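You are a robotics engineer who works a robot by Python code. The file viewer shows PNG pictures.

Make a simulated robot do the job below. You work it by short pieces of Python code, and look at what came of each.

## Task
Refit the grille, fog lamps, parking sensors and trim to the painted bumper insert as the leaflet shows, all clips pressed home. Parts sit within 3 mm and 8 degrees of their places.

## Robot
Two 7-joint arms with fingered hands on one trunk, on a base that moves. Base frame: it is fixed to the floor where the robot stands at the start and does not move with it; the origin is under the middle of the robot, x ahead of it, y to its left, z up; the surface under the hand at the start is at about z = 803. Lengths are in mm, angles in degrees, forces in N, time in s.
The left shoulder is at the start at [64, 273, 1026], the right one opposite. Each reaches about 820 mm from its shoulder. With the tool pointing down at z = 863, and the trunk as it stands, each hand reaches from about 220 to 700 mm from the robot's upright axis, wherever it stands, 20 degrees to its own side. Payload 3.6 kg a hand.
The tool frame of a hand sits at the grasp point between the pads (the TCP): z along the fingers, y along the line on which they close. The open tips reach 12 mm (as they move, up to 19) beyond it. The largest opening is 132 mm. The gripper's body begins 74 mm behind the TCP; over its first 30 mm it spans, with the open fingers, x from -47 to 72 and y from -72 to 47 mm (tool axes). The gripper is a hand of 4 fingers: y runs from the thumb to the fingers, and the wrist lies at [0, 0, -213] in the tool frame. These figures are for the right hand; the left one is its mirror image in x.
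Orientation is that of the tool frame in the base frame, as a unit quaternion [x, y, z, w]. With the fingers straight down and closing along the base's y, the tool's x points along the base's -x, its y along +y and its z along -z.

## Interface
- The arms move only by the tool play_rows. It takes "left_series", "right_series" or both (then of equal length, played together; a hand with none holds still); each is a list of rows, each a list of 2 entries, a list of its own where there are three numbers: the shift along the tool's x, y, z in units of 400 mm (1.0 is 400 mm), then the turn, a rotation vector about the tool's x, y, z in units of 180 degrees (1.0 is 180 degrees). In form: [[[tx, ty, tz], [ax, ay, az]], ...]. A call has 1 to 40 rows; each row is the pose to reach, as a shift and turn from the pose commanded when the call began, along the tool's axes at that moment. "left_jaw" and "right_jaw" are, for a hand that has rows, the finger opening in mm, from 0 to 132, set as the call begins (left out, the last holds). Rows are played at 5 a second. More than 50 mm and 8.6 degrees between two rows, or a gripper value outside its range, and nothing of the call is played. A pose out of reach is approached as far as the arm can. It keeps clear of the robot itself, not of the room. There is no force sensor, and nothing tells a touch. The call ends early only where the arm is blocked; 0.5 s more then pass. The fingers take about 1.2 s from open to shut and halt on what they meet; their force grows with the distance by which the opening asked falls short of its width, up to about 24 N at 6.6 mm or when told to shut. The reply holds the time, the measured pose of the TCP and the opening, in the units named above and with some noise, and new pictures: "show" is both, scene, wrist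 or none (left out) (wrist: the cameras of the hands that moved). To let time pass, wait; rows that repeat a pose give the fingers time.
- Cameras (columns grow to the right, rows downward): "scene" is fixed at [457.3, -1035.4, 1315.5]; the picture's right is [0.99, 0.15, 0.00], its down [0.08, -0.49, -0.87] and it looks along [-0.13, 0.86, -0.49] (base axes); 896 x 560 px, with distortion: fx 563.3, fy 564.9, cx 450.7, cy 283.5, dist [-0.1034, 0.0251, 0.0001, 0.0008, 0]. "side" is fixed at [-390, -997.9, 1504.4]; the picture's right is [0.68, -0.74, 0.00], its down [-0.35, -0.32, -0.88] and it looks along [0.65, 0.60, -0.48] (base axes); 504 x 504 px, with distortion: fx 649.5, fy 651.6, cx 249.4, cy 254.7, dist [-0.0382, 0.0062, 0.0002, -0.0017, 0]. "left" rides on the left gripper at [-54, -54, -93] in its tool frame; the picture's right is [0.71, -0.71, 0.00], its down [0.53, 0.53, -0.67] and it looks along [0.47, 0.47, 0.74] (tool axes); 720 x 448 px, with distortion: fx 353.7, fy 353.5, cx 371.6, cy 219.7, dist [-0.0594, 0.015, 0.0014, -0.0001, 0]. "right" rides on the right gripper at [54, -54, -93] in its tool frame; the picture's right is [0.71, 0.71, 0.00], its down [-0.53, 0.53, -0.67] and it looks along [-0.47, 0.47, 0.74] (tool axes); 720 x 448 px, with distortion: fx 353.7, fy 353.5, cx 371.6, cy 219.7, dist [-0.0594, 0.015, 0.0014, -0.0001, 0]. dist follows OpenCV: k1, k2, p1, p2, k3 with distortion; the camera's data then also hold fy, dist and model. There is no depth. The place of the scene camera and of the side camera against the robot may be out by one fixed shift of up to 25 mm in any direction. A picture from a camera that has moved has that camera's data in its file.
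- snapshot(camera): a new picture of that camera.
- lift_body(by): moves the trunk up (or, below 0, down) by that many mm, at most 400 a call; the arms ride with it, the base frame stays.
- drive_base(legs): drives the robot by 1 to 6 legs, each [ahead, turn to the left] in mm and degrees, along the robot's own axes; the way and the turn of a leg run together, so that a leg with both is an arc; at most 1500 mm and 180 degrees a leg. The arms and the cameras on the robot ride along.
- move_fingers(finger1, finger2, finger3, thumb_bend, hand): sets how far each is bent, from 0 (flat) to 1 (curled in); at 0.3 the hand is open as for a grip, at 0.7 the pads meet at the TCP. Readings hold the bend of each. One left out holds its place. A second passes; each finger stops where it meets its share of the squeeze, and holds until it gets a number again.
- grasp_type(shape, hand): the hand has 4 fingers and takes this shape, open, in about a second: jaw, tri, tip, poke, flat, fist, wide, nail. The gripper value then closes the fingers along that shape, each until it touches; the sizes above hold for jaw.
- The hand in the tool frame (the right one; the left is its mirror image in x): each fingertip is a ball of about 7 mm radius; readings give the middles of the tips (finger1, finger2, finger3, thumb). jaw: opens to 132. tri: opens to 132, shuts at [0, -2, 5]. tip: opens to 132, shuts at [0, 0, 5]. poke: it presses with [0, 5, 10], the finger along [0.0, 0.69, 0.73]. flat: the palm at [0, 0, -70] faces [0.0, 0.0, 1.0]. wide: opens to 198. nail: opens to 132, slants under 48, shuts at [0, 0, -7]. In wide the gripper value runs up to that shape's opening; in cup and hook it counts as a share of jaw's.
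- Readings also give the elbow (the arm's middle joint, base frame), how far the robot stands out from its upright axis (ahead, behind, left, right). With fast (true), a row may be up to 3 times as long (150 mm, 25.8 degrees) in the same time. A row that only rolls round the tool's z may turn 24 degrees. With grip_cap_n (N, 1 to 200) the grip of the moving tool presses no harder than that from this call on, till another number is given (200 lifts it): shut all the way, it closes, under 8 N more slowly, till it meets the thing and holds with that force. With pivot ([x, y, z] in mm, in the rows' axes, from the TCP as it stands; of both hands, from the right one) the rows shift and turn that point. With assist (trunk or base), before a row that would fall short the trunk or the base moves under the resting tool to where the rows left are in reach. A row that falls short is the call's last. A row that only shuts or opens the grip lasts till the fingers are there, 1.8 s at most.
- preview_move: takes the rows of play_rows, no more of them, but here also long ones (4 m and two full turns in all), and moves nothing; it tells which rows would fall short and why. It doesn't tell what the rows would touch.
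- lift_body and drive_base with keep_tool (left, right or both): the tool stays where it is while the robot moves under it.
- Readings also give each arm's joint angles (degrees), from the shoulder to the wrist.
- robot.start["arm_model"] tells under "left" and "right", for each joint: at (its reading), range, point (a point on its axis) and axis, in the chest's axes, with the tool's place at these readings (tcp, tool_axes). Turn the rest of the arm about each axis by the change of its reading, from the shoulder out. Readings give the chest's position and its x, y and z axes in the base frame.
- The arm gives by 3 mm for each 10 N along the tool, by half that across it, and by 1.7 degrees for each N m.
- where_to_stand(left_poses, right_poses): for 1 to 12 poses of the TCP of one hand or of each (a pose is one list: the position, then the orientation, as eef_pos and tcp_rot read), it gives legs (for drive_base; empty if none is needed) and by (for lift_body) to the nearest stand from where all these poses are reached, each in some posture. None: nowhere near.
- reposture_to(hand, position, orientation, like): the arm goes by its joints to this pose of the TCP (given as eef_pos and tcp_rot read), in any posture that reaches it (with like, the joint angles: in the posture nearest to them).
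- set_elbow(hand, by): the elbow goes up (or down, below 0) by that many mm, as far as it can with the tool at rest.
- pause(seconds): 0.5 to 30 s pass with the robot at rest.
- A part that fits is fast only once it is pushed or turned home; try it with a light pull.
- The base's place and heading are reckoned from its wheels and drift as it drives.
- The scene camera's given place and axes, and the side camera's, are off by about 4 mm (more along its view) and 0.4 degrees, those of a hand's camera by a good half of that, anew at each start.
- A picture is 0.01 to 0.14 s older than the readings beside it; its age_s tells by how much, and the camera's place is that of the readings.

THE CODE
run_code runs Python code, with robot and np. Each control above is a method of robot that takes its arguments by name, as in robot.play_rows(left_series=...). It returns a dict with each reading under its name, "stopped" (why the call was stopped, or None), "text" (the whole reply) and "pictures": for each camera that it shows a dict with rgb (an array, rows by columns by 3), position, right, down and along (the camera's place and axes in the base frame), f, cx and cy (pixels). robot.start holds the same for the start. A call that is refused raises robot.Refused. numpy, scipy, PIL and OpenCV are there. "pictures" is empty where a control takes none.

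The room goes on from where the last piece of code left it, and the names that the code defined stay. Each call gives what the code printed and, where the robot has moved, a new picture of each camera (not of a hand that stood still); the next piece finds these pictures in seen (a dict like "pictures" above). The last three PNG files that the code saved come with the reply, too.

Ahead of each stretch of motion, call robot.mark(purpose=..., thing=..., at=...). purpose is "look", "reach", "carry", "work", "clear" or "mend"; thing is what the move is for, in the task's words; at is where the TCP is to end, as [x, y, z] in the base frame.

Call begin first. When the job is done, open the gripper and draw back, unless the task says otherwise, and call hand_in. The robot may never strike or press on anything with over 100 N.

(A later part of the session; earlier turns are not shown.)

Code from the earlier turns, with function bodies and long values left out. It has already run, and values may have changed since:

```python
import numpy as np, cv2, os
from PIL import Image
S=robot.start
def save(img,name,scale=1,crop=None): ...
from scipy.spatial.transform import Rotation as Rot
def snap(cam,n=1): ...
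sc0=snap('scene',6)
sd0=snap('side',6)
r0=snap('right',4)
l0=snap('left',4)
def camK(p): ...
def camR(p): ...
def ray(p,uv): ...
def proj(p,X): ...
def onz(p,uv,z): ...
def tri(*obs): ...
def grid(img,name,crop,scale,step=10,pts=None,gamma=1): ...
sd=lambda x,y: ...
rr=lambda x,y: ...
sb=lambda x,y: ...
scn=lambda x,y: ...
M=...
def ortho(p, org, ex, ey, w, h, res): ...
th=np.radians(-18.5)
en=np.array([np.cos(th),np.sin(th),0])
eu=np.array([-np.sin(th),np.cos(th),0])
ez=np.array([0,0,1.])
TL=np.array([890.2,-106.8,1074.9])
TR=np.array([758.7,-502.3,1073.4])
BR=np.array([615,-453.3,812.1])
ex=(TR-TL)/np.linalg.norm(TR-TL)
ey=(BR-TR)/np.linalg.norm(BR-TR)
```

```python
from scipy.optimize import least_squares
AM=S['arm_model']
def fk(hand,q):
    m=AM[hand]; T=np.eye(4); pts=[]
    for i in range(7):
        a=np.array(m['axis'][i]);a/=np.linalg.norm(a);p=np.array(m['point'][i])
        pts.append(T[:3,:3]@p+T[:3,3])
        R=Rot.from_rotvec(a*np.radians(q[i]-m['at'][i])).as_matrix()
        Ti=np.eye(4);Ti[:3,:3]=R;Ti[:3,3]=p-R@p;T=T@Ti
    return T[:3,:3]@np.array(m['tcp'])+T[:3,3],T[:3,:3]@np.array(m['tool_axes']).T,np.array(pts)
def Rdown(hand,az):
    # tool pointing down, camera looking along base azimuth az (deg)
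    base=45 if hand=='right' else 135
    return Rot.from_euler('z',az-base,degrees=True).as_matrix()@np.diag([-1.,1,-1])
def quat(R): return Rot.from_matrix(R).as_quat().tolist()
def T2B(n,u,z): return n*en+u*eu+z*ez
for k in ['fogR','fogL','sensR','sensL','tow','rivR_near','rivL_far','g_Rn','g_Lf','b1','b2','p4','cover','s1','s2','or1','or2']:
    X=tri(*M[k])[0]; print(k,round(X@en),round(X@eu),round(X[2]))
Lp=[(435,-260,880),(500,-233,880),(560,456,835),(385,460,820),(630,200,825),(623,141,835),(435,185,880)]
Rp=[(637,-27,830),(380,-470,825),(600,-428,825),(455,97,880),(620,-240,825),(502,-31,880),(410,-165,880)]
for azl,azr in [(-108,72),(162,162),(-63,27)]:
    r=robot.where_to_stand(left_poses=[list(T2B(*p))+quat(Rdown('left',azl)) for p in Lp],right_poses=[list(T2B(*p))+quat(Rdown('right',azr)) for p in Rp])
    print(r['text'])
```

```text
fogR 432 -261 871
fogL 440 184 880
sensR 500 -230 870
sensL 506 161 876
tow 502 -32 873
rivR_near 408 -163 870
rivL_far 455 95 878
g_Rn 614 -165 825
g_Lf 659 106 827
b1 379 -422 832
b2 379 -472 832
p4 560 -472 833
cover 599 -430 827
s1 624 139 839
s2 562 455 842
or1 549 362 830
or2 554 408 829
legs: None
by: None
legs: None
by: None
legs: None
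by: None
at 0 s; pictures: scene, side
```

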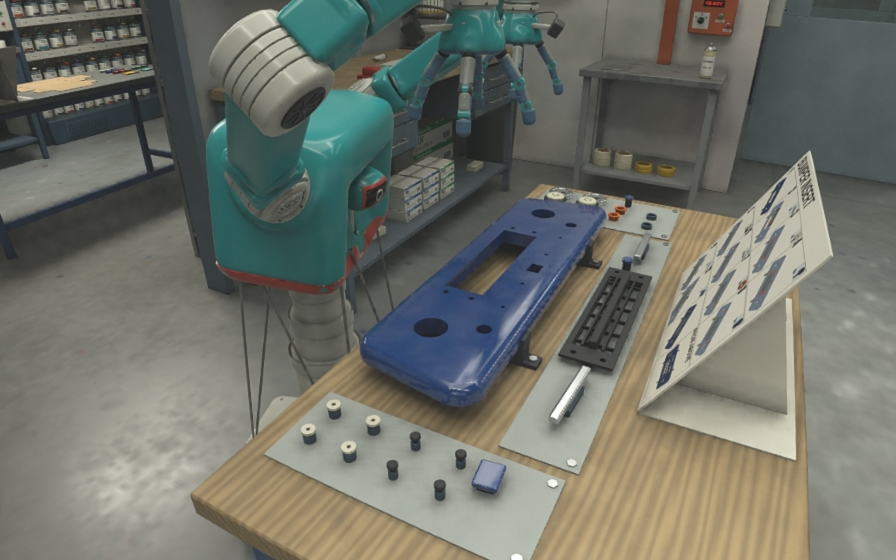

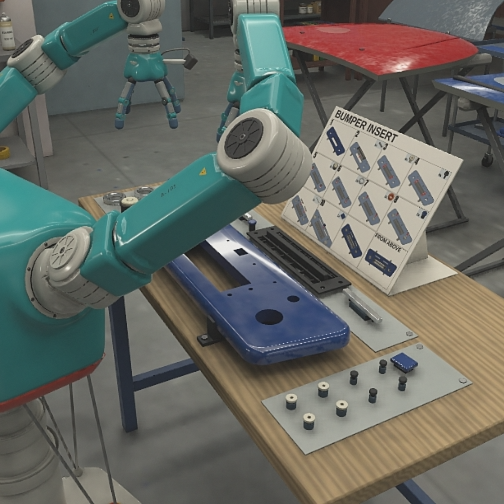

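```python
for nm,kw in [('R',dict(right_poses=[list(T2B(*p))+quat(Rdown('right',72)) for p in Rp])),
              ('L',dict(left_poses=[list(T2B(*p))+quat(Rdown('left',162)) for p in Lp])),
              ('L-noR',dict(left_poses=[list(T2B(*p))+quat(Rdown('left',162)) for p in Lp[2:]])),
              ('L-fogR',dict(left_poses=[list(T2B(*p))+quat(Rdown('left',162)) for p in Lp[:2]])),
              ('R-grille',dict(right_poses=[list(T2B(*p))+quat(Rdown('right',72)) for p in Rp[:1]]))]:
    print(nm,robot.where_to_stand(**kw)['text'].replace('\n',' '))
CP=np.array(S['chest position']);CA=np.array(S['chest axes']).T
def ik(hand,p,R,base=(0,0,0),q0=None,cp=CP,ca=CA,w=0.02):
    Rb=Rot.from_euler('z',base[2],degrees=True).as_matrix()
    pc=ca.T@(Rb.T@(p-np.array([base[0],base[1],0]))-cp); Rc=ca.T@Rb.T@R
    rg=np.array(AM[hand]['range']); q0=np.clip(np.array(AM[hand]['at'] if q0 is None else q0,float),rg[:,0]+1,rg[:,1]-1)
    def f(q):
        a,b,_=fk(hand,q); return np.r_[a-pc,300*Rot.from_matrix(b@Rc.T).as_rotvec(),w*(q-q0)]
    s=least_squares(f,q0,bounds=(rg[:,0],rg[:,1]),max_nfev=60)
    return s.x,np.linalg.norm(s.fun[:6])
for bn,bu,hd,dz in [(0,0,-18.5,0),(70,-70,-18.5,0),(100,-50,-18.5,0),(100,-70,-18.5,80)]:
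    b=T2B(bn,bu,0); print('---',bn,bu,hd,dz)
    for hand,PP,az in (('left',Lp,162),('right',Rp,72)):
        for p in PP:
            q,e=ik(hand,T2B(*p),Rdown(hand,az),(b[0],b[1],hd),cp=CP+[0,0,dz]); print(hand,p,q.round(),round(e,1))
```

```text
R legs: [[0.0, 15.0]] by: 0.0
L legs: [[0.0, -63.4], [167.7, 0.0], [0.0, 33.4]] by: 0.0
L-noR legs: [[150.0, 0.0], [0.0, -15.0]] by: 0.0
L-fogR legs: [[0.0, -71.6], [237.2, 0.0], [0.0, 56.6]] by: 0.0
R-grille legs: [[75.0, 0.0]] by: 0.0
--- 0 0 -18.5 0
left (435, -260, 880) [126. -23. -90.  14. -58.  88.  17.] 41.8
left (500, -233, 880) [121. -19. -84.  11. -67.  87.  10.] 56.8
left (560, 456, 835) [ 87.  72. -78.  69. -80.  88. -29.] 0.0
left (385, 460, 820) [ 90. 103. -91. 116. -78.  76. -15.] 0.0
left (630, 200, 825) [ 96.  36. -79.  49. -83.  89. -11.] 0.0
left (623, 141, 835) [ 99.  29. -79.  46. -82.  90.  -7.] 0.0
left (435, 185, 880) [ 98.  61. -73. 111. -77.  90.  27.] 0.0
right (637, -27, 830) [106.   3. -94.  11. -67.  88.  73.] 16.8
right (380, -470, 825) [ 108.  105. -110.  115.  -78.   74.   71.] 0.0
right (600, -428, 825) [ 96.  62. -95.  57. -70.  82.  56.] 0.0
right (455, 97, 880) [119.  11. -88.  63. -65.  83. 117.] 0.0
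right (620, -240, 825) [101.  43. -94.  57. -71.  82.  76.] 0.0
right (502, -31, 880) [113.  31. -89.  77. -68.  83. 111.] 0.0
right (410, -165, 880) [111.  61. -89. 116. -71.  79. 119.] 0.0
--- 70 -70 -18.5 0
left (435, -260, 880) [120.  -5. -76.  56. -72.  88.  40.] 0.0
left (500, -233, 880) [117.  -3. -77.  46. -75.  91.  29.] 0.0
left (560, 456, 835) [ 85.  88. -82.  81. -76.  83. -34.] 0.0
left (385, 460, 820) [  95.  119. -100.  119.  -79.   75.  -29.] 0.0
left (630, 200, 825) [ 91.  57. -77.  81. -83.  87.  -2.] 0.0
left (623, 141, 835) [ 94.  51. -77.  81. -83.  88.   5.] 0.0
left (435, 185, 880) [ 97.  79. -74. 129. -73.  87.  27.] 0.0
right (637, -27, 830) [110.   4. -94.  31. -65.  85.  91.] 0.1
right (380, -470, 825) [ 112.  110. -110.  137.  -82.   75.   89.] 0.0
right (600, -428, 825) [100.  71. -96.  88. -74.  77.  78.] 0.0
right (455, 97, 880) [124.   1. -87.  60. -62.  82. 126.] 0.0
right (620, -240, 825) [104.  47. -93.  80. -73.  78.  97.] 0.0
right (502, -31, 880) [117.  24. -87.  83. -67.  80. 125.] 0.0
right (410, -165, 880) [115.  50. -85. 124. -70.  76. 138.] 0.0
--- 100 -50 -18.5 0
left (435, -260, 880) [122.  -8. -76.  55. -71.  88.  43.] 0.0
left (500, -233, 880) [119.  -6. -76.  48. -73.  90.  33.] 0.0
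left (560, 456, 835) [ 87.  93. -85.  92. -76.  81. -28.] 0.0
left (385, 460, 820) [  97.  124. -102.  127.  -80.   75.  -26.] 0.0
left (630, 200, 825) [ 91.  59. -77.  90. -83.  87.   5.] 0.0
left (623, 141, 835) [ 94.  52. -76.  90. -83.  88.  13.] 0.0
left (435, 185, 880) [ 98.  78. -73. 135. -72.  86.  34.] 0.0
right (637, -27, 830) [110.  16. -92.  56. -68.  81. 103.] 0.0
right (380, -470, 825) [ 114.  119. -113.  140.  -83.   78.   84.] 0.0
right (600, -428, 825) [101.  78. -98.  95. -74.  76.  79.] 0.0
right (455, 97, 880) [124.   6. -86.  74. -63.  79. 134.] 0.0
right (620, -240, 825) [104.  53. -93.  91. -74.  77. 100.] 0.0
right (502, -31, 880) [117.  29. -87.  94. -68.  79. 131.] 0.0
right (410, -165, 880) [116.  54. -85. 131. -69.  75. 142.] 0.0
--- 100 -70 -18.5 80
left (435, -260, 880) [112.  -7. -81.  65. -79.  81.  48.] 0.0
left (500, -233, 880) [109.  -3. -81.  59. -80.  83.  38.] 0.0
left (560, 456, 835) [ 78.  90. -88.  89. -78.  70. -31.] 0.0
left (385, 460, 820) [  86.  118. -109.  123.  -87.   59.  -27.] 0.0
left (630, 200, 825) [ 83.  58. -79.  89. -89.  79.   4.] 0.0
left (623, 141, 835) [ 86.  52. -79.  90. -89.  81.  11.] 0.0
left (435, 185, 880) [ 86.  78. -77. 138. -87.  80.  34.] 0.0
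right (637, -27, 830) [104.   8. -96.  48. -71.  75. 102.] 0.0
right (380, -470, 825) [ 101.  108. -118.  141.  -98.   62.   95.] 0.0
right (600, -428, 825) [  93.   72. -100.   96.  -79.   66.   83.] 0.0
right (455, 97, 880) [118.  -1. -90.  69. -68.  74. 134.] 0.0
right (620, -240, 825) [ 97.  47. -96.  89. -80.  70. 104.] 0.0
right (502, -31, 880) [111.  22. -91.  92. -75.  73. 133.] 0.0
right (410, -165, 880) [113.  45. -97. 131. -82.  65. 149.] 0.1
at 0 s; pictures: scene, side
```

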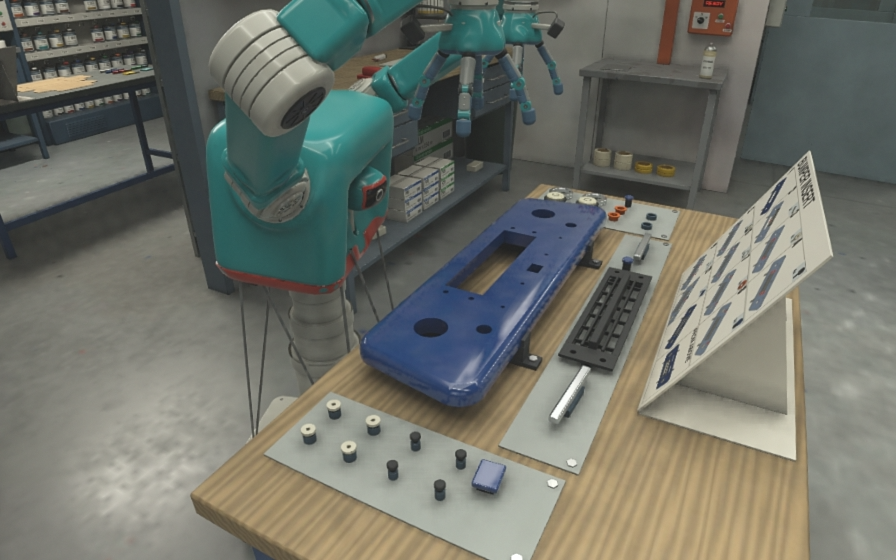

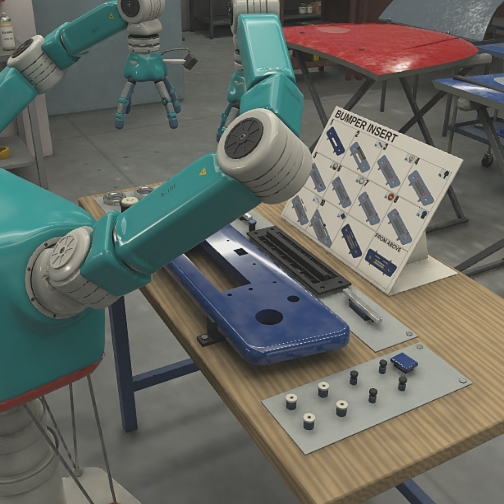

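```python
from scipy.spatial.transform import Slerp
ST={k:v for k,v in S.items() if k not in('pictures','arm_model')}
def meas(h,r=None):
    r=r or ST
    return np.array(r[h+'_eef_pos'],float),Rot.from_quat(r[h+'_tcp_rot']).as_matrix()
CMD={h:(meas(h)[0],np.diag([-1.,1,-1])) for h in('left','right')}
def torows(h,poses,c=None):
    p0,R0=c or CMD[h]
    return [[(R0.T@(p-p0)/400).tolist(),(Rot.from_matrix(R0.T@R).as_rotvec()/np.pi).tolist()] for p,R in poses]
r=robot.preview_move(left_series=torows('left',[(np.array([450,0,900.]),Rdown('left',150)),(np.array([450,-200,900.]),Rdown('left',150))]))
print(r['text']); print([k for k in r])
for x in (350,400,450,500,550,600):
    ps=[(np.array([x,y,900.]),Rdown('left',150)) for y in range(150,-250,-20)]
    r=robot.preview_move(left_series=torows('left',ps)); print(x,r['text'][:300])
```

```text
left hand would fall short: row 2 (row 2: the arm would meet the robot's body; short by 91.0 mm and 0.0 degrees; no clear posture reaches the last pose from here; it does with the tool turned by [-29.0, -8.0, 0.0] degrees about the base axes; with assist the robot looks for a place from which the rows are in reach)
left fingertips at the last pose, as now bent (base frame): [[519.0, -181.0, 896.0], [430.0, -130.0, 896.0], [378.0, -219.0, 896.0], [467.0, -271.0, 896.0]]
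['stopped', 'text', 'left hand would fall short', 'left fingertips at the last pose, as now bent (base frame)', 'pictures']
350 left hand would fall short: row 16, 17, 18, 19, 20 (row 16: the arm would meet the robot's body; short by 20.0 mm and 0.0 degrees; no clear posture reaches the last pose from here; it does with the tool turned by [-29.0, -8.0, 0.0] degrees about the base axes; with assist the robot looks for a place
400 left hand would fall short: row 15, 16, 17, 18, 19, 20 (row 15: the arm would meet the robot's body; short by 10.0 mm and 0.0 degrees; no clear posture reaches the last pose from here; it does with the tool turned by [-29.0, -8.0, 0.0] degrees about the base axes; with assist the robot looks for a p
450 left hand would fall short: row 15, 16, 17, 18, 19, 20 (row 15: the arm would meet the robot's body; short by 20.0 mm and 0.0 degrees; no clear posture reaches the last pose from here; it does with the tool turned by [-29.0, -8.0, 0.0] degrees about the base axes; with assist the robot looks for a p
500 left hand would fall short: row 14, 15, 16, 17, 18, 19, 20 (row 14: the arm would meet the robot's body; short by 20.0 mm and 0.0 degrees; no clear posture reaches the last pose from here; with assist the robot looks for a place from which the rows are in reach)
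left fingertips at the last pose, as 
550 left hand would fall short: row 12, 13, 14, 15, 16, 17, 18, 19, 20 (row 12: the arm would meet the robot's body; short by 20.0 mm and 0.0 degrees; no clear posture reaches the last pose from here; with assist the robot looks for a place from which the rows are in reach)
left fingertips at the last p
600 left hand would fall short: row 9, 10, 11, 12, 13, 14, 15, 16, 17, 18, 19, 20 (row 9: the arm is stretched; short by 22.0 mm and 0.0 degrees; no clear posture reaches the last pose from here; with assist the robot looks for a place from which the rows are in reach)
left fingertips at the last pose,
at 0 s; pictures: scene, side
```

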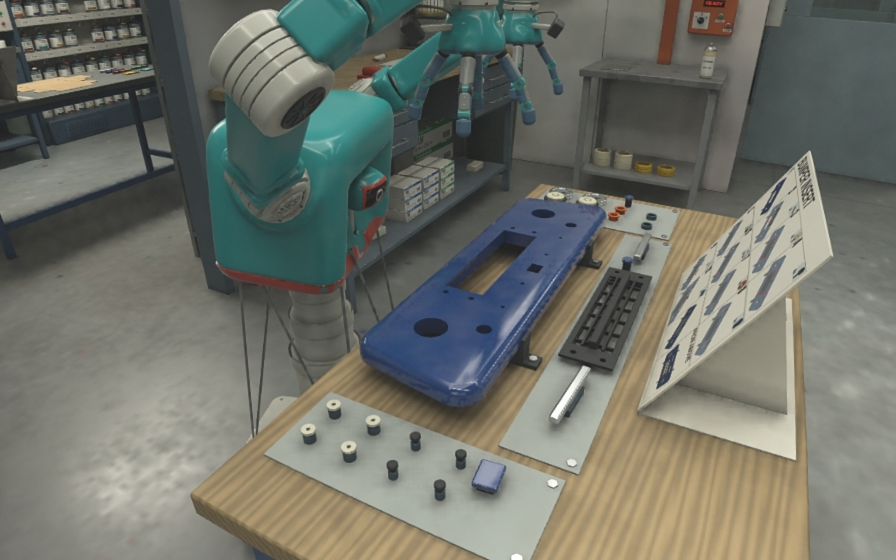

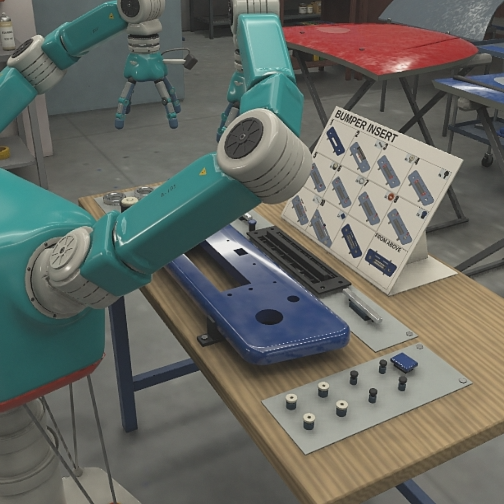

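```python
LOG=[]
def dense(c,wps,blend):
    pts=[c]+list(wps); P_=np.array([p for p,_ in pts],float)
    out=[P_[0]]
    for i in range(1,len(P_)-1):
        a,b,cx=P_[i-1],P_[i],P_[i+1]
        la,lc=np.linalg.norm(b-a),np.linalg.norm(cx-b)
        bl=blend[i-1] if np.ndim(blend) else blend
        d1=min(bl,la*(.5 if i>1 else .7));d2=min(bl,lc*(.5 if i<len(P_)-2 else .7))
        A=b+(a-b)*d1/max(la,1e-6);C=b+(cx-b)*d2/max(lc,1e-6)
        out+=list(np.linspace(out[-1],A,21)[1:])
        for t in np.linspace(0,1,21)[1:]: out.append((1-t)**2*A+2*t*(1-t)*b+t*t*C)
    out+=list(np.linspace(out[-1],P_[-1],31)[1:])
    out=np.array(out)
    keys=[0]+[40*i-10 for i in range(1,len(P_)-1)]+[len(out)-1]
    s=np.r_[0,np.cumsum(np.linalg.norm(np.diff(out,axis=0),axis=1)+1e-3)]
    Rs=Slerp(s[keys],Rot.from_matrix(np.array([R for _,R in pts])))(np.clip(s,0,s[-1]))
    return out,Rs
def path(h,wps,v=42,w=7.5,acc=14,blend=45,c=None,vend=None):
    out,Rs=dense(c or CMD[h],wps,blend)
    dp=np.linalg.norm(np.diff(out,axis=0),axis=1); da=np.degrees((Rs[1:]*Rs[:-1].inv()).magnitude())
    ds=np.maximum(dp,da*v/w)+1e-6; s=np.r_[0,np.cumsum(ds)]; L=s[-1]
    ss=np.linspace(0,L,400); vv=np.minimum(v,np.minimum(np.sqrt(2*acc*ss+(acc*.4)**2),np.sqrt(2*acc*.7*(L-ss)+(acc*.25)**2)))
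    tt=np.r_[0,np.cumsum(np.diff(ss)/(.5*(vv[1:]+vv[:-1])))]
    n=max(1,int(np.ceil(tt[-1]))); sk=np.clip(np.interp(np.arange(1,n+1)*tt[-1]/n,tt,ss),0,L)
    Pk=np.c_[[np.interp(sk,s,out[:,i]) for i in range(3)]].T
    Rk=Slerp(s,Rs)(sk).as_matrix()
    return [(Pk[i],Rk[i]) for i in range(n)]
def upd(r):
    for k,v in r.items():
        if k!='pictures': ST[k]=v
def report(h):
    p,R=meas(h); pc,Rc=CMD[h]
    print(f"{h}: t={ST['t']} pos {p} err {p-pc} rot err {np.round(np.degrees(Rot.from_matrix(R@Rc.T).as_rotvec()),2).tolist()} w {ST[h+'_width']} q {np.round(ST[h+'_joint angles']).tolist()}")
def play(right=None,left=None,rj=None,lj=None,cap=None,preview=False,quiet=False,**kw):
    n=max(len(x) for x in (right,left) if x)
    for h,ps,j in (('right',right,rj),('left',left,lj)):
        if ps:
            kw[h+'_series']=torows(h,list(ps)+[ps[-1]]*(n-len(ps)))
            if j is not None and not preview: kw[h+'_jaw']=j
    if preview:
        r=robot.preview_move(**kw); print(n,'rows:',r['text'][:400]); return r
    if cap is not None: kw['grip_cap_n']=cap
    r=robot.play_rows(**kw); upd(r); LOG.append(r)
    extra=[k for k in r if k not in S and k!='pictures']
    if r['stopped'] or extra: print('!!',r['stopped'],{k:r[k] for k in extra})
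    for h,ps in (('right',right),('left',left)):
        if ps:
            CMD[h]=ps[-1]
            if not quiet: report(h)
    return r
def tilt(R,az,deg):  # swing the fingers toward azimuth az
    a=np.radians(az); return Rot.from_rotvec(np.radians(deg)*np.array([np.sin(a),-np.cos(a),0])).as_matrix()@R
CAM0={'right':(np.array([54,-54,-93.]),np.array([[.7071,.7071,0],[-.526,.526,-.668],[-.4725,.4725,.744]]).T),
      'left':(np.array([-54,-54,-93.]),np.array([[.7071,-.7071,0],[.526,.526,-.668],[.4725,.4725,.744]]).T)}
def vcam(h,p,R):
    c=dict(r0); t,Q=CAM0[h]; c['position']=p+R@t; c['right'],c['down'],c['along']=(R@Q).T; return c
Rv=tilt(Rdown('right',12),12,20); pv=np.array([590,-300,1055.])
c=vcam('right',pv,Rv); print(proj(c,[TL,TR,BR,TL+BR-TR]-np.array([0,0,8])))
pr=path('right',[(pv,Rv)]); pl=path('left',[(np.array([400,230,1060.]),Rdown('left',135))])
play(pr,pl,preview=True)
pg=path('right',[(np.array([590,-235,900.]),Rdown('right',71.5)),(np.array([595,-230,825.]),Rdown('right',71.5))],c=pr[-1])
play(pr+pg,pl,preview=True)
print(ik('right',pv,Rv))
```

```text
[[ 479.6  358.2]
 [  21.   313.1]
 [ 148.3 -110.7]
 [ 541.6  112.1]]
9 rows: every row is in reach
left fingertips at the last pose, as now bent (base frame): [[471.0, 230.0, 1056.0], [398.0, 303.0, 1056.0], [325.0, 230.0, 1056.0], [398.0, 157.0, 1056.0]]
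right fingertips at the last pose, as now bent (base frame): [[533.0, -259.0, 1035.0], [626.0, -239.0, 1069.0], [647.0, -339.0, 1069.0], [553.0, -360.0, 1034.0]]
23 rows: every row is in reach
left fingertips at the last pose, as now bent (base frame): [[471.0, 230.0, 1056.0], [398.0, 303.0, 1056.0], [325.0, 230.0, 1056.0], [398.0, 157.0, 1056.0]]
right fingertips at the last pose, as now bent (base frame): [[529.0, -262.0, 822.0], [561.0, -165.0, 822.0], [658.0, -197.0, 822.0], [626.0, -295.0, 822.0]]
(array([123.4,  66.9, -94. ,  74.9, -69. ,  83. , 155.9]), np.float64(0.003659776160302085))
at 0 s; pictures: scene, side
```

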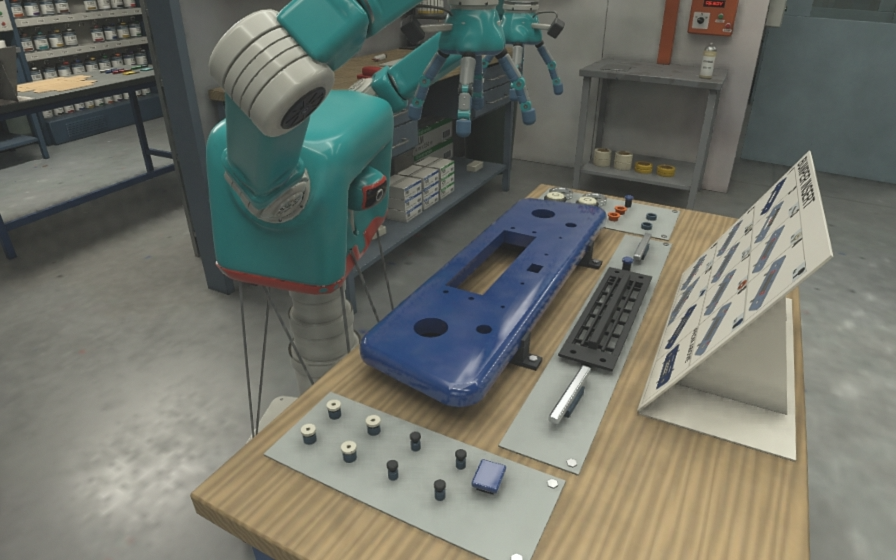

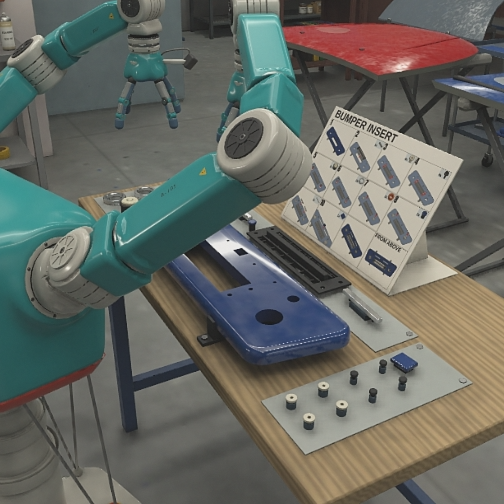

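```python
Rv=tilt(Rdown('right',9),9,17); pv=np.array([590,-290,1055.])
pr=path('right',[(pv,Rv)])
robot.mark(purpose='look',thing='leaflet',at=pv.tolist())
r=play(pr,pl)
v1=snap('right',4)
save(v1['rgb'],'a.png',2)
```

```text
!! None {"left joints allow a turn about the tool's z of": [150.0, -220.0], "right joints allow a turn about the tool's z of": [10.0, -330.0]}
right: t=3.0 pos [ 587.9 -289.9 1057. ] err [-2.1  0.1  2. ] rot err [-0.14, 0.01, 0.06] w 131.9 q [126.0, 64.0, -98.0, 72.0, -66.0, 85.0, 158.0]
left: t=3.0 pos [ 398.5  229.9 1061.8] err [-1.5 -0.1  1.8] rot err [0.0, 0.0, -0.11] w 131.9 q [123.0, 71.0, -76.0, 103.0, -55.0, 105.0, -26.0]
at 3 s; pictures: scene, right, left, side, a.png
```

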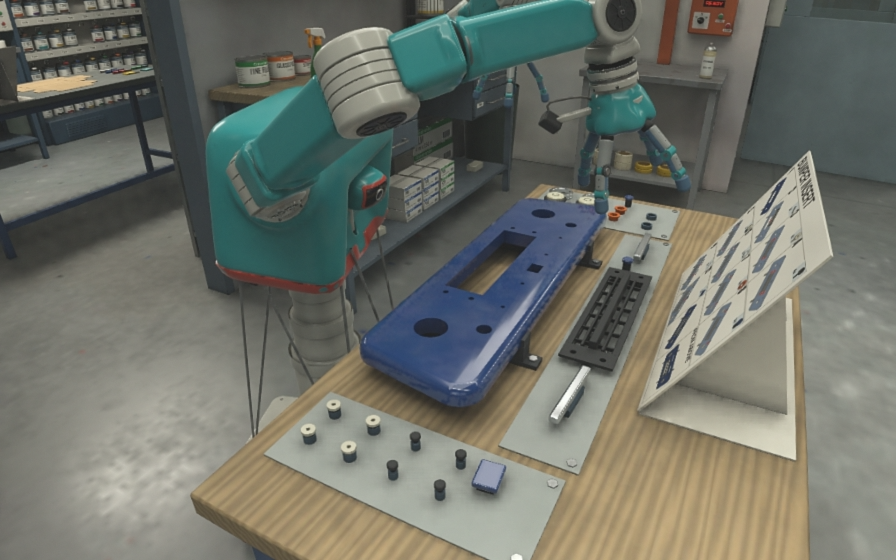

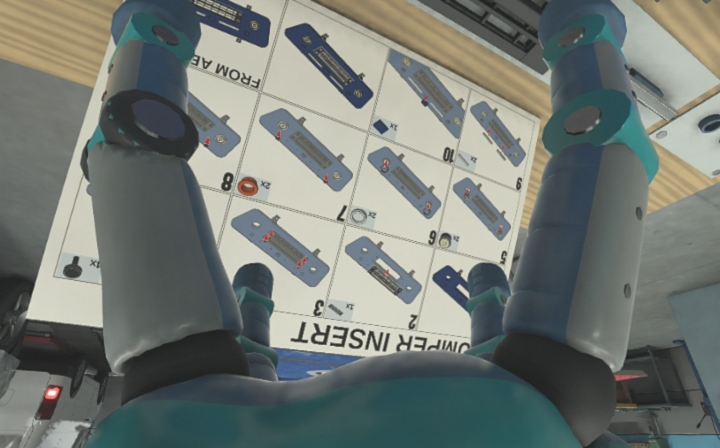

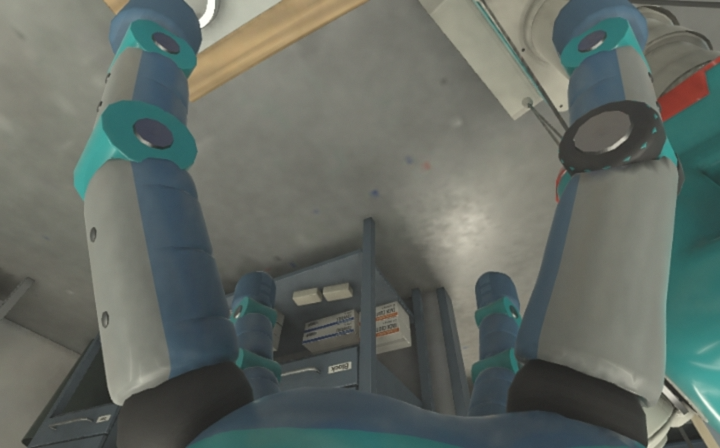

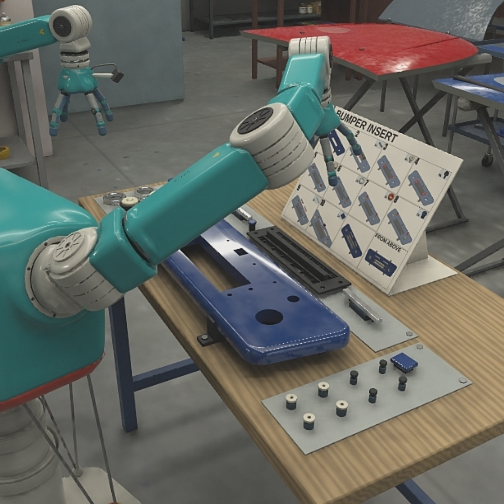

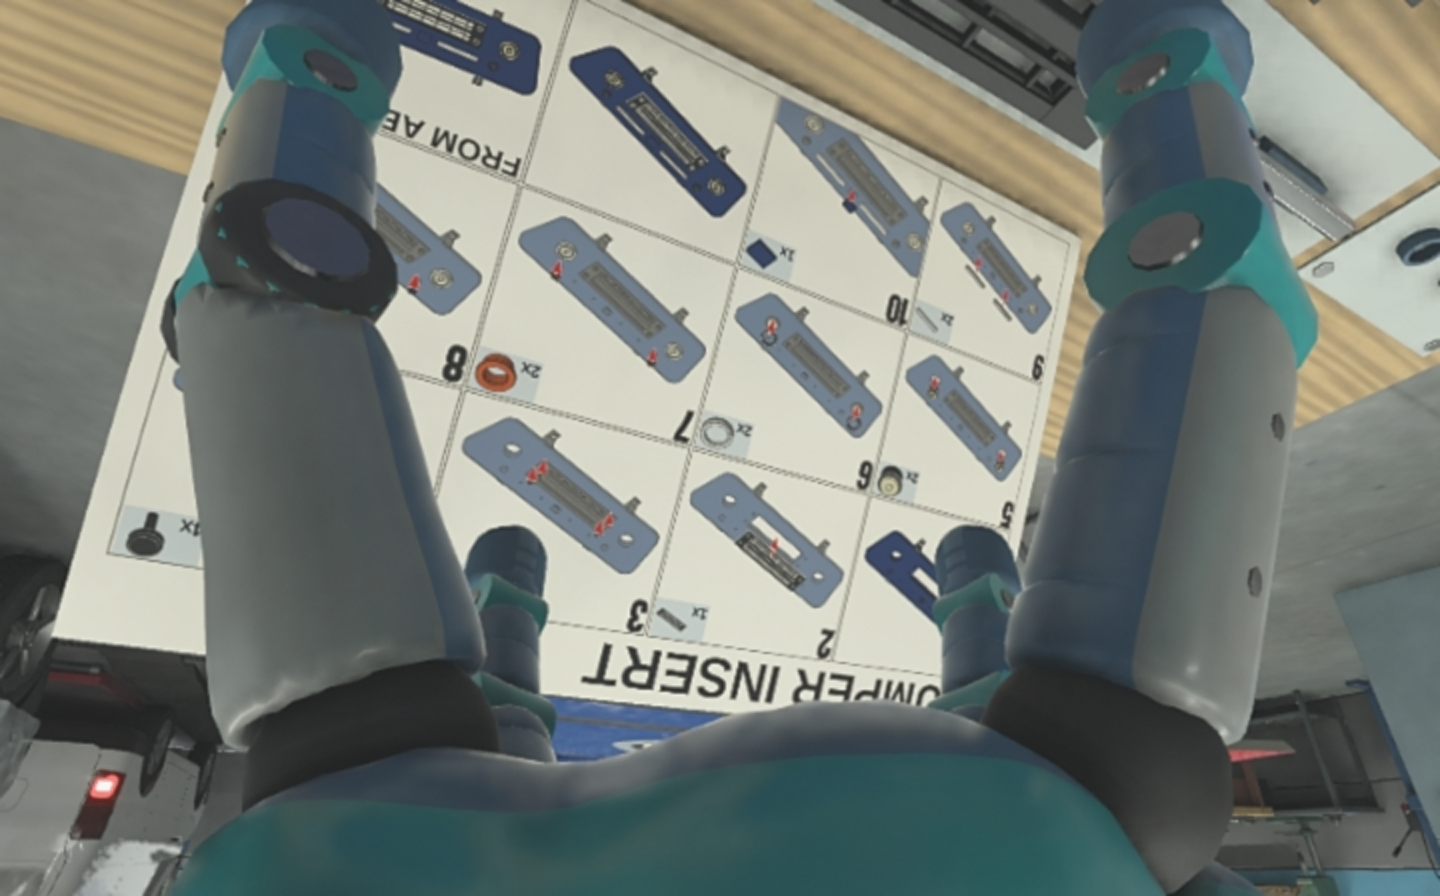

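```python
o=ortho(v1,TL-np.array([0,0,8])-0*ex+20*ey,ex,ey,330,290,.22)
save(o,'a.png')
save(np.ascontiguousarray(v1['rgb'][::-1,::-1]),'b.png',7,(190,180,370,330))
save(np.ascontiguousarray(v1['rgb'][::-1,::-1]),'c.png',7,(330,240,540,448))
print(r['text'])
```

```text
t: 3.0
left_eef_pos: [398.5, 229.9, 1061.8]
left_tcp_rot: [0.001, 1.0, 0.0, 0.0]
left_width: 131.9
left_shape: jaw
left_bend: [0.3, 0.3, 0.3, 0.3]
left_fingertips: [[-73.1, -0.4, 5.1], [0.2, 73.3, 5.2], [73.2, 0.1, 4.8], [0.5, -72.9, 5.1]]
left_joint angles: [122.6, 71.2, -75.5, 103.0, -55.0, 104.8, -26.5]
left_elbow: [251.3, 464.0, 1186.1]
right_eef_pos: [587.9, -289.9, 1057.0]
right_tcp_rot: [0.305, 0.941, 0.066, 0.132]
right_width: 131.9
right_shape: jaw
right_bend: [0.3, 0.3, 0.3, 0.3]
right_fingertips: [[71.4, -0.3, 5.6], [0.1, 72.2, 4.5], [-72.1, 0.4, 5.8], [-0.5, -72.7, 5.1]]
right_joint angles: [126.5, 63.5, -98.4, 71.9, -65.8, 85.1, 158.2]
right_elbow: [277.4, -429.1, 1194.0]
left joints allow a turn about the tool's z of: [150.0, -220.0]
right joints allow a turn about the tool's z of: [10.0, -330.0]
trunk travel left (down, up): [-275.0, 401.0]
robot x, y, heading: [-0.9, 3.6, -0.1]
stands out: [658.0, 261.0, 531.0, 505.0]
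chest position: [24.0, 0.1, 999.4]
chest axes: [[0.9934, 0.0001, -0.115], [-0.0001, 1.0, 0.0], [0.115, 0.0, 0.9934]]
at 3 s; pictures: a.png, b.png, c.png
```

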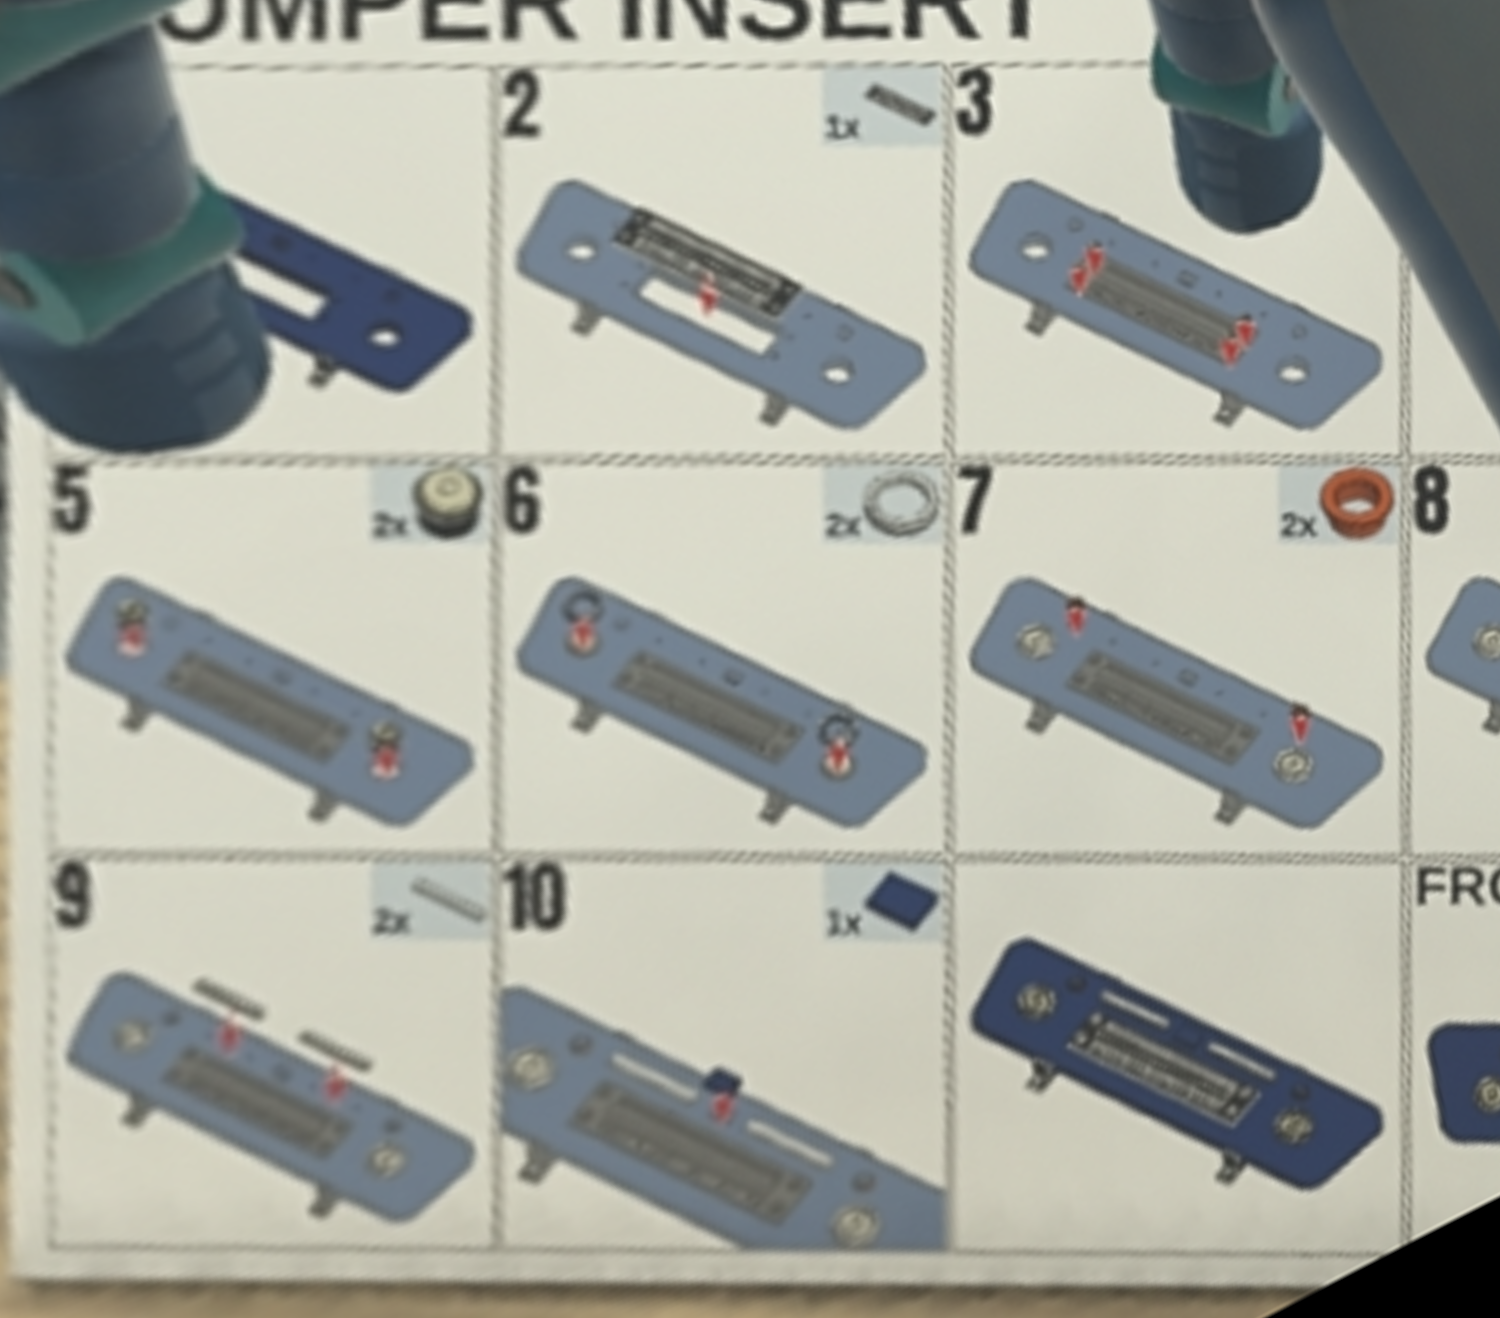

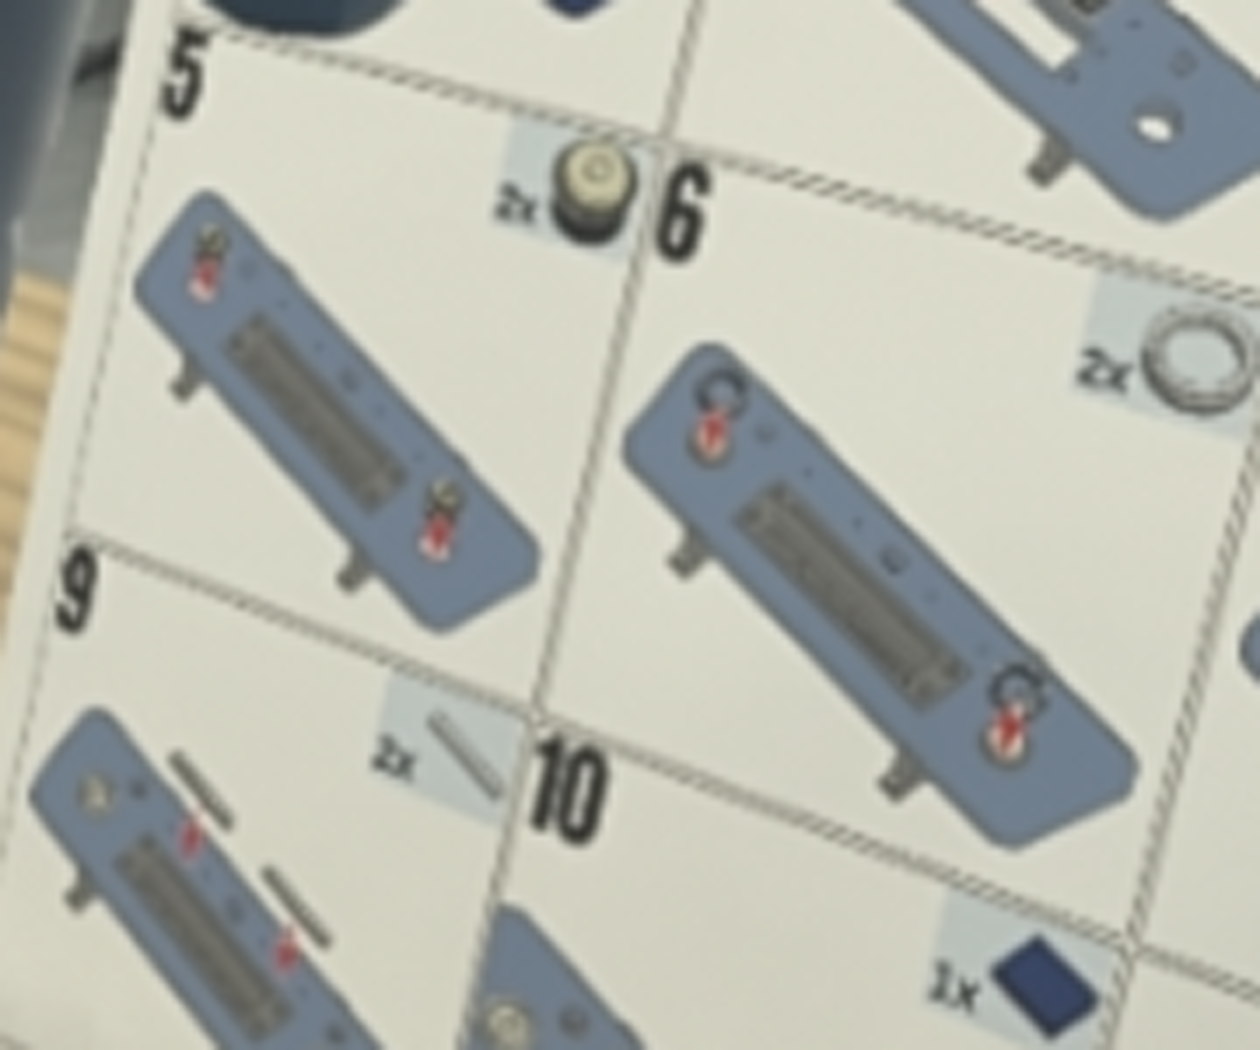

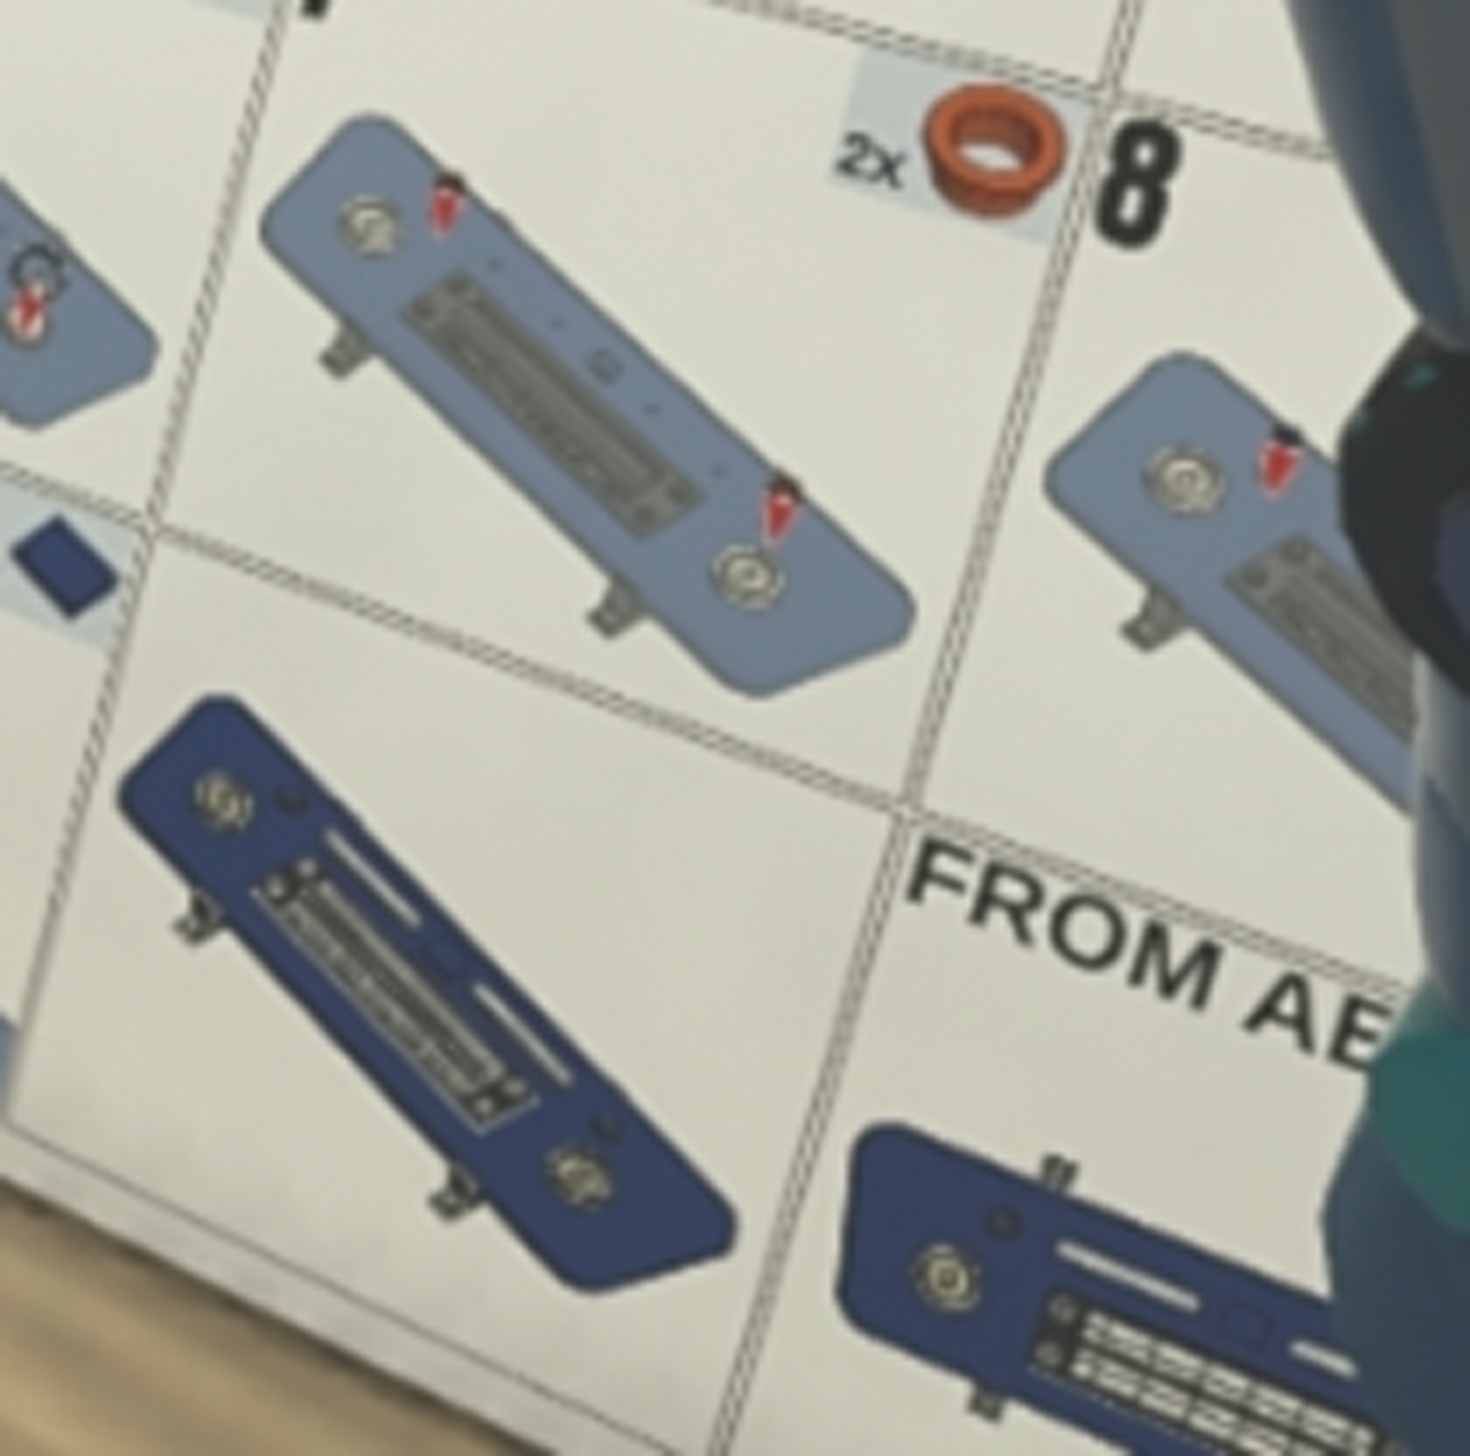

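```python
def resync(h,rot=False):
    p,R=meas(h); CMD[h]=(p,CMD[h][1])
resync('right');resync('left')
def play(right=None,left=None,rj=None,lj=None,cap=None,preview=False,quiet=False,**kw):
    n=max(len(x) for x in (right,left) if x)
    for h,ps,j in (('right',right,rj),('left',left,lj)):
        if ps:
            kw[h+'_series']=torows(h,list(ps)+[ps[-1]]*(n-len(ps)))
            if j is not None and not preview: kw[h+'_jaw']=j
    if preview:
        r=robot.preview_move(**kw); t=[l for l in r['text'].split('\n') if 'fingertips' not in l]; print(n,'rows:',' '.join(t)[:400]); return 'every row is in reach' in r['text']
    if cap is not None: kw['grip_cap_n']=cap
    r=robot.play_rows(**kw); upd(r); LOG.append(r)
    extra=[k for k in r if k not in S and k!='pictures' and 'joints allow' not in k]
    if r['stopped'] or extra: print('!!',r['stopped'],{k:r[k] for k in extra})
    for h,ps in (('right',right),('left',left)):
        if ps:
            CMD[h]=ps[-1]
            if not quiet: report(h)
    return r
V={}
def look(h,name,n=4):
    p=snap(h,n); p['pose']=meas(h); p['hand']=h; p['tips']=np.array(ST[h+'_fingertips']); V[name]=p; return p
V['r0']=r0;V['v1']=v1;V['l0']=l0
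r0['pose']=meas('right',S); l0['pose']=meas('left',S); v1['pose']=meas('right')
ph=T2B(635,-55,895)
robot.mark(purpose='reach',thing='grille',at=ph.tolist())
r=play(path('right',[(ph,Rdown('right',71.5))]),rj=64)
g1=look('right','g1'); save(g1['rgb'],'a.png',2)
print(ST['right_fingertips'])
```

```text
right: t=5.6 pos [ 585.4 -253.1  894.2] err [ 0.7  0.5 -0.8] rot err [0.22, 0.05, 0.1] w 63.3 q [109.0, 53.0, -95.0, 70.0, -67.0, 86.0, 99.0]
[[38.0, 0.1, 4.7], [0.3, 39.1, 5.2], [-39.6, 0.2, 4.5], [0.2, -37.6, 4.9]]
at 6 s; pictures: scene, right, side, a.png
```

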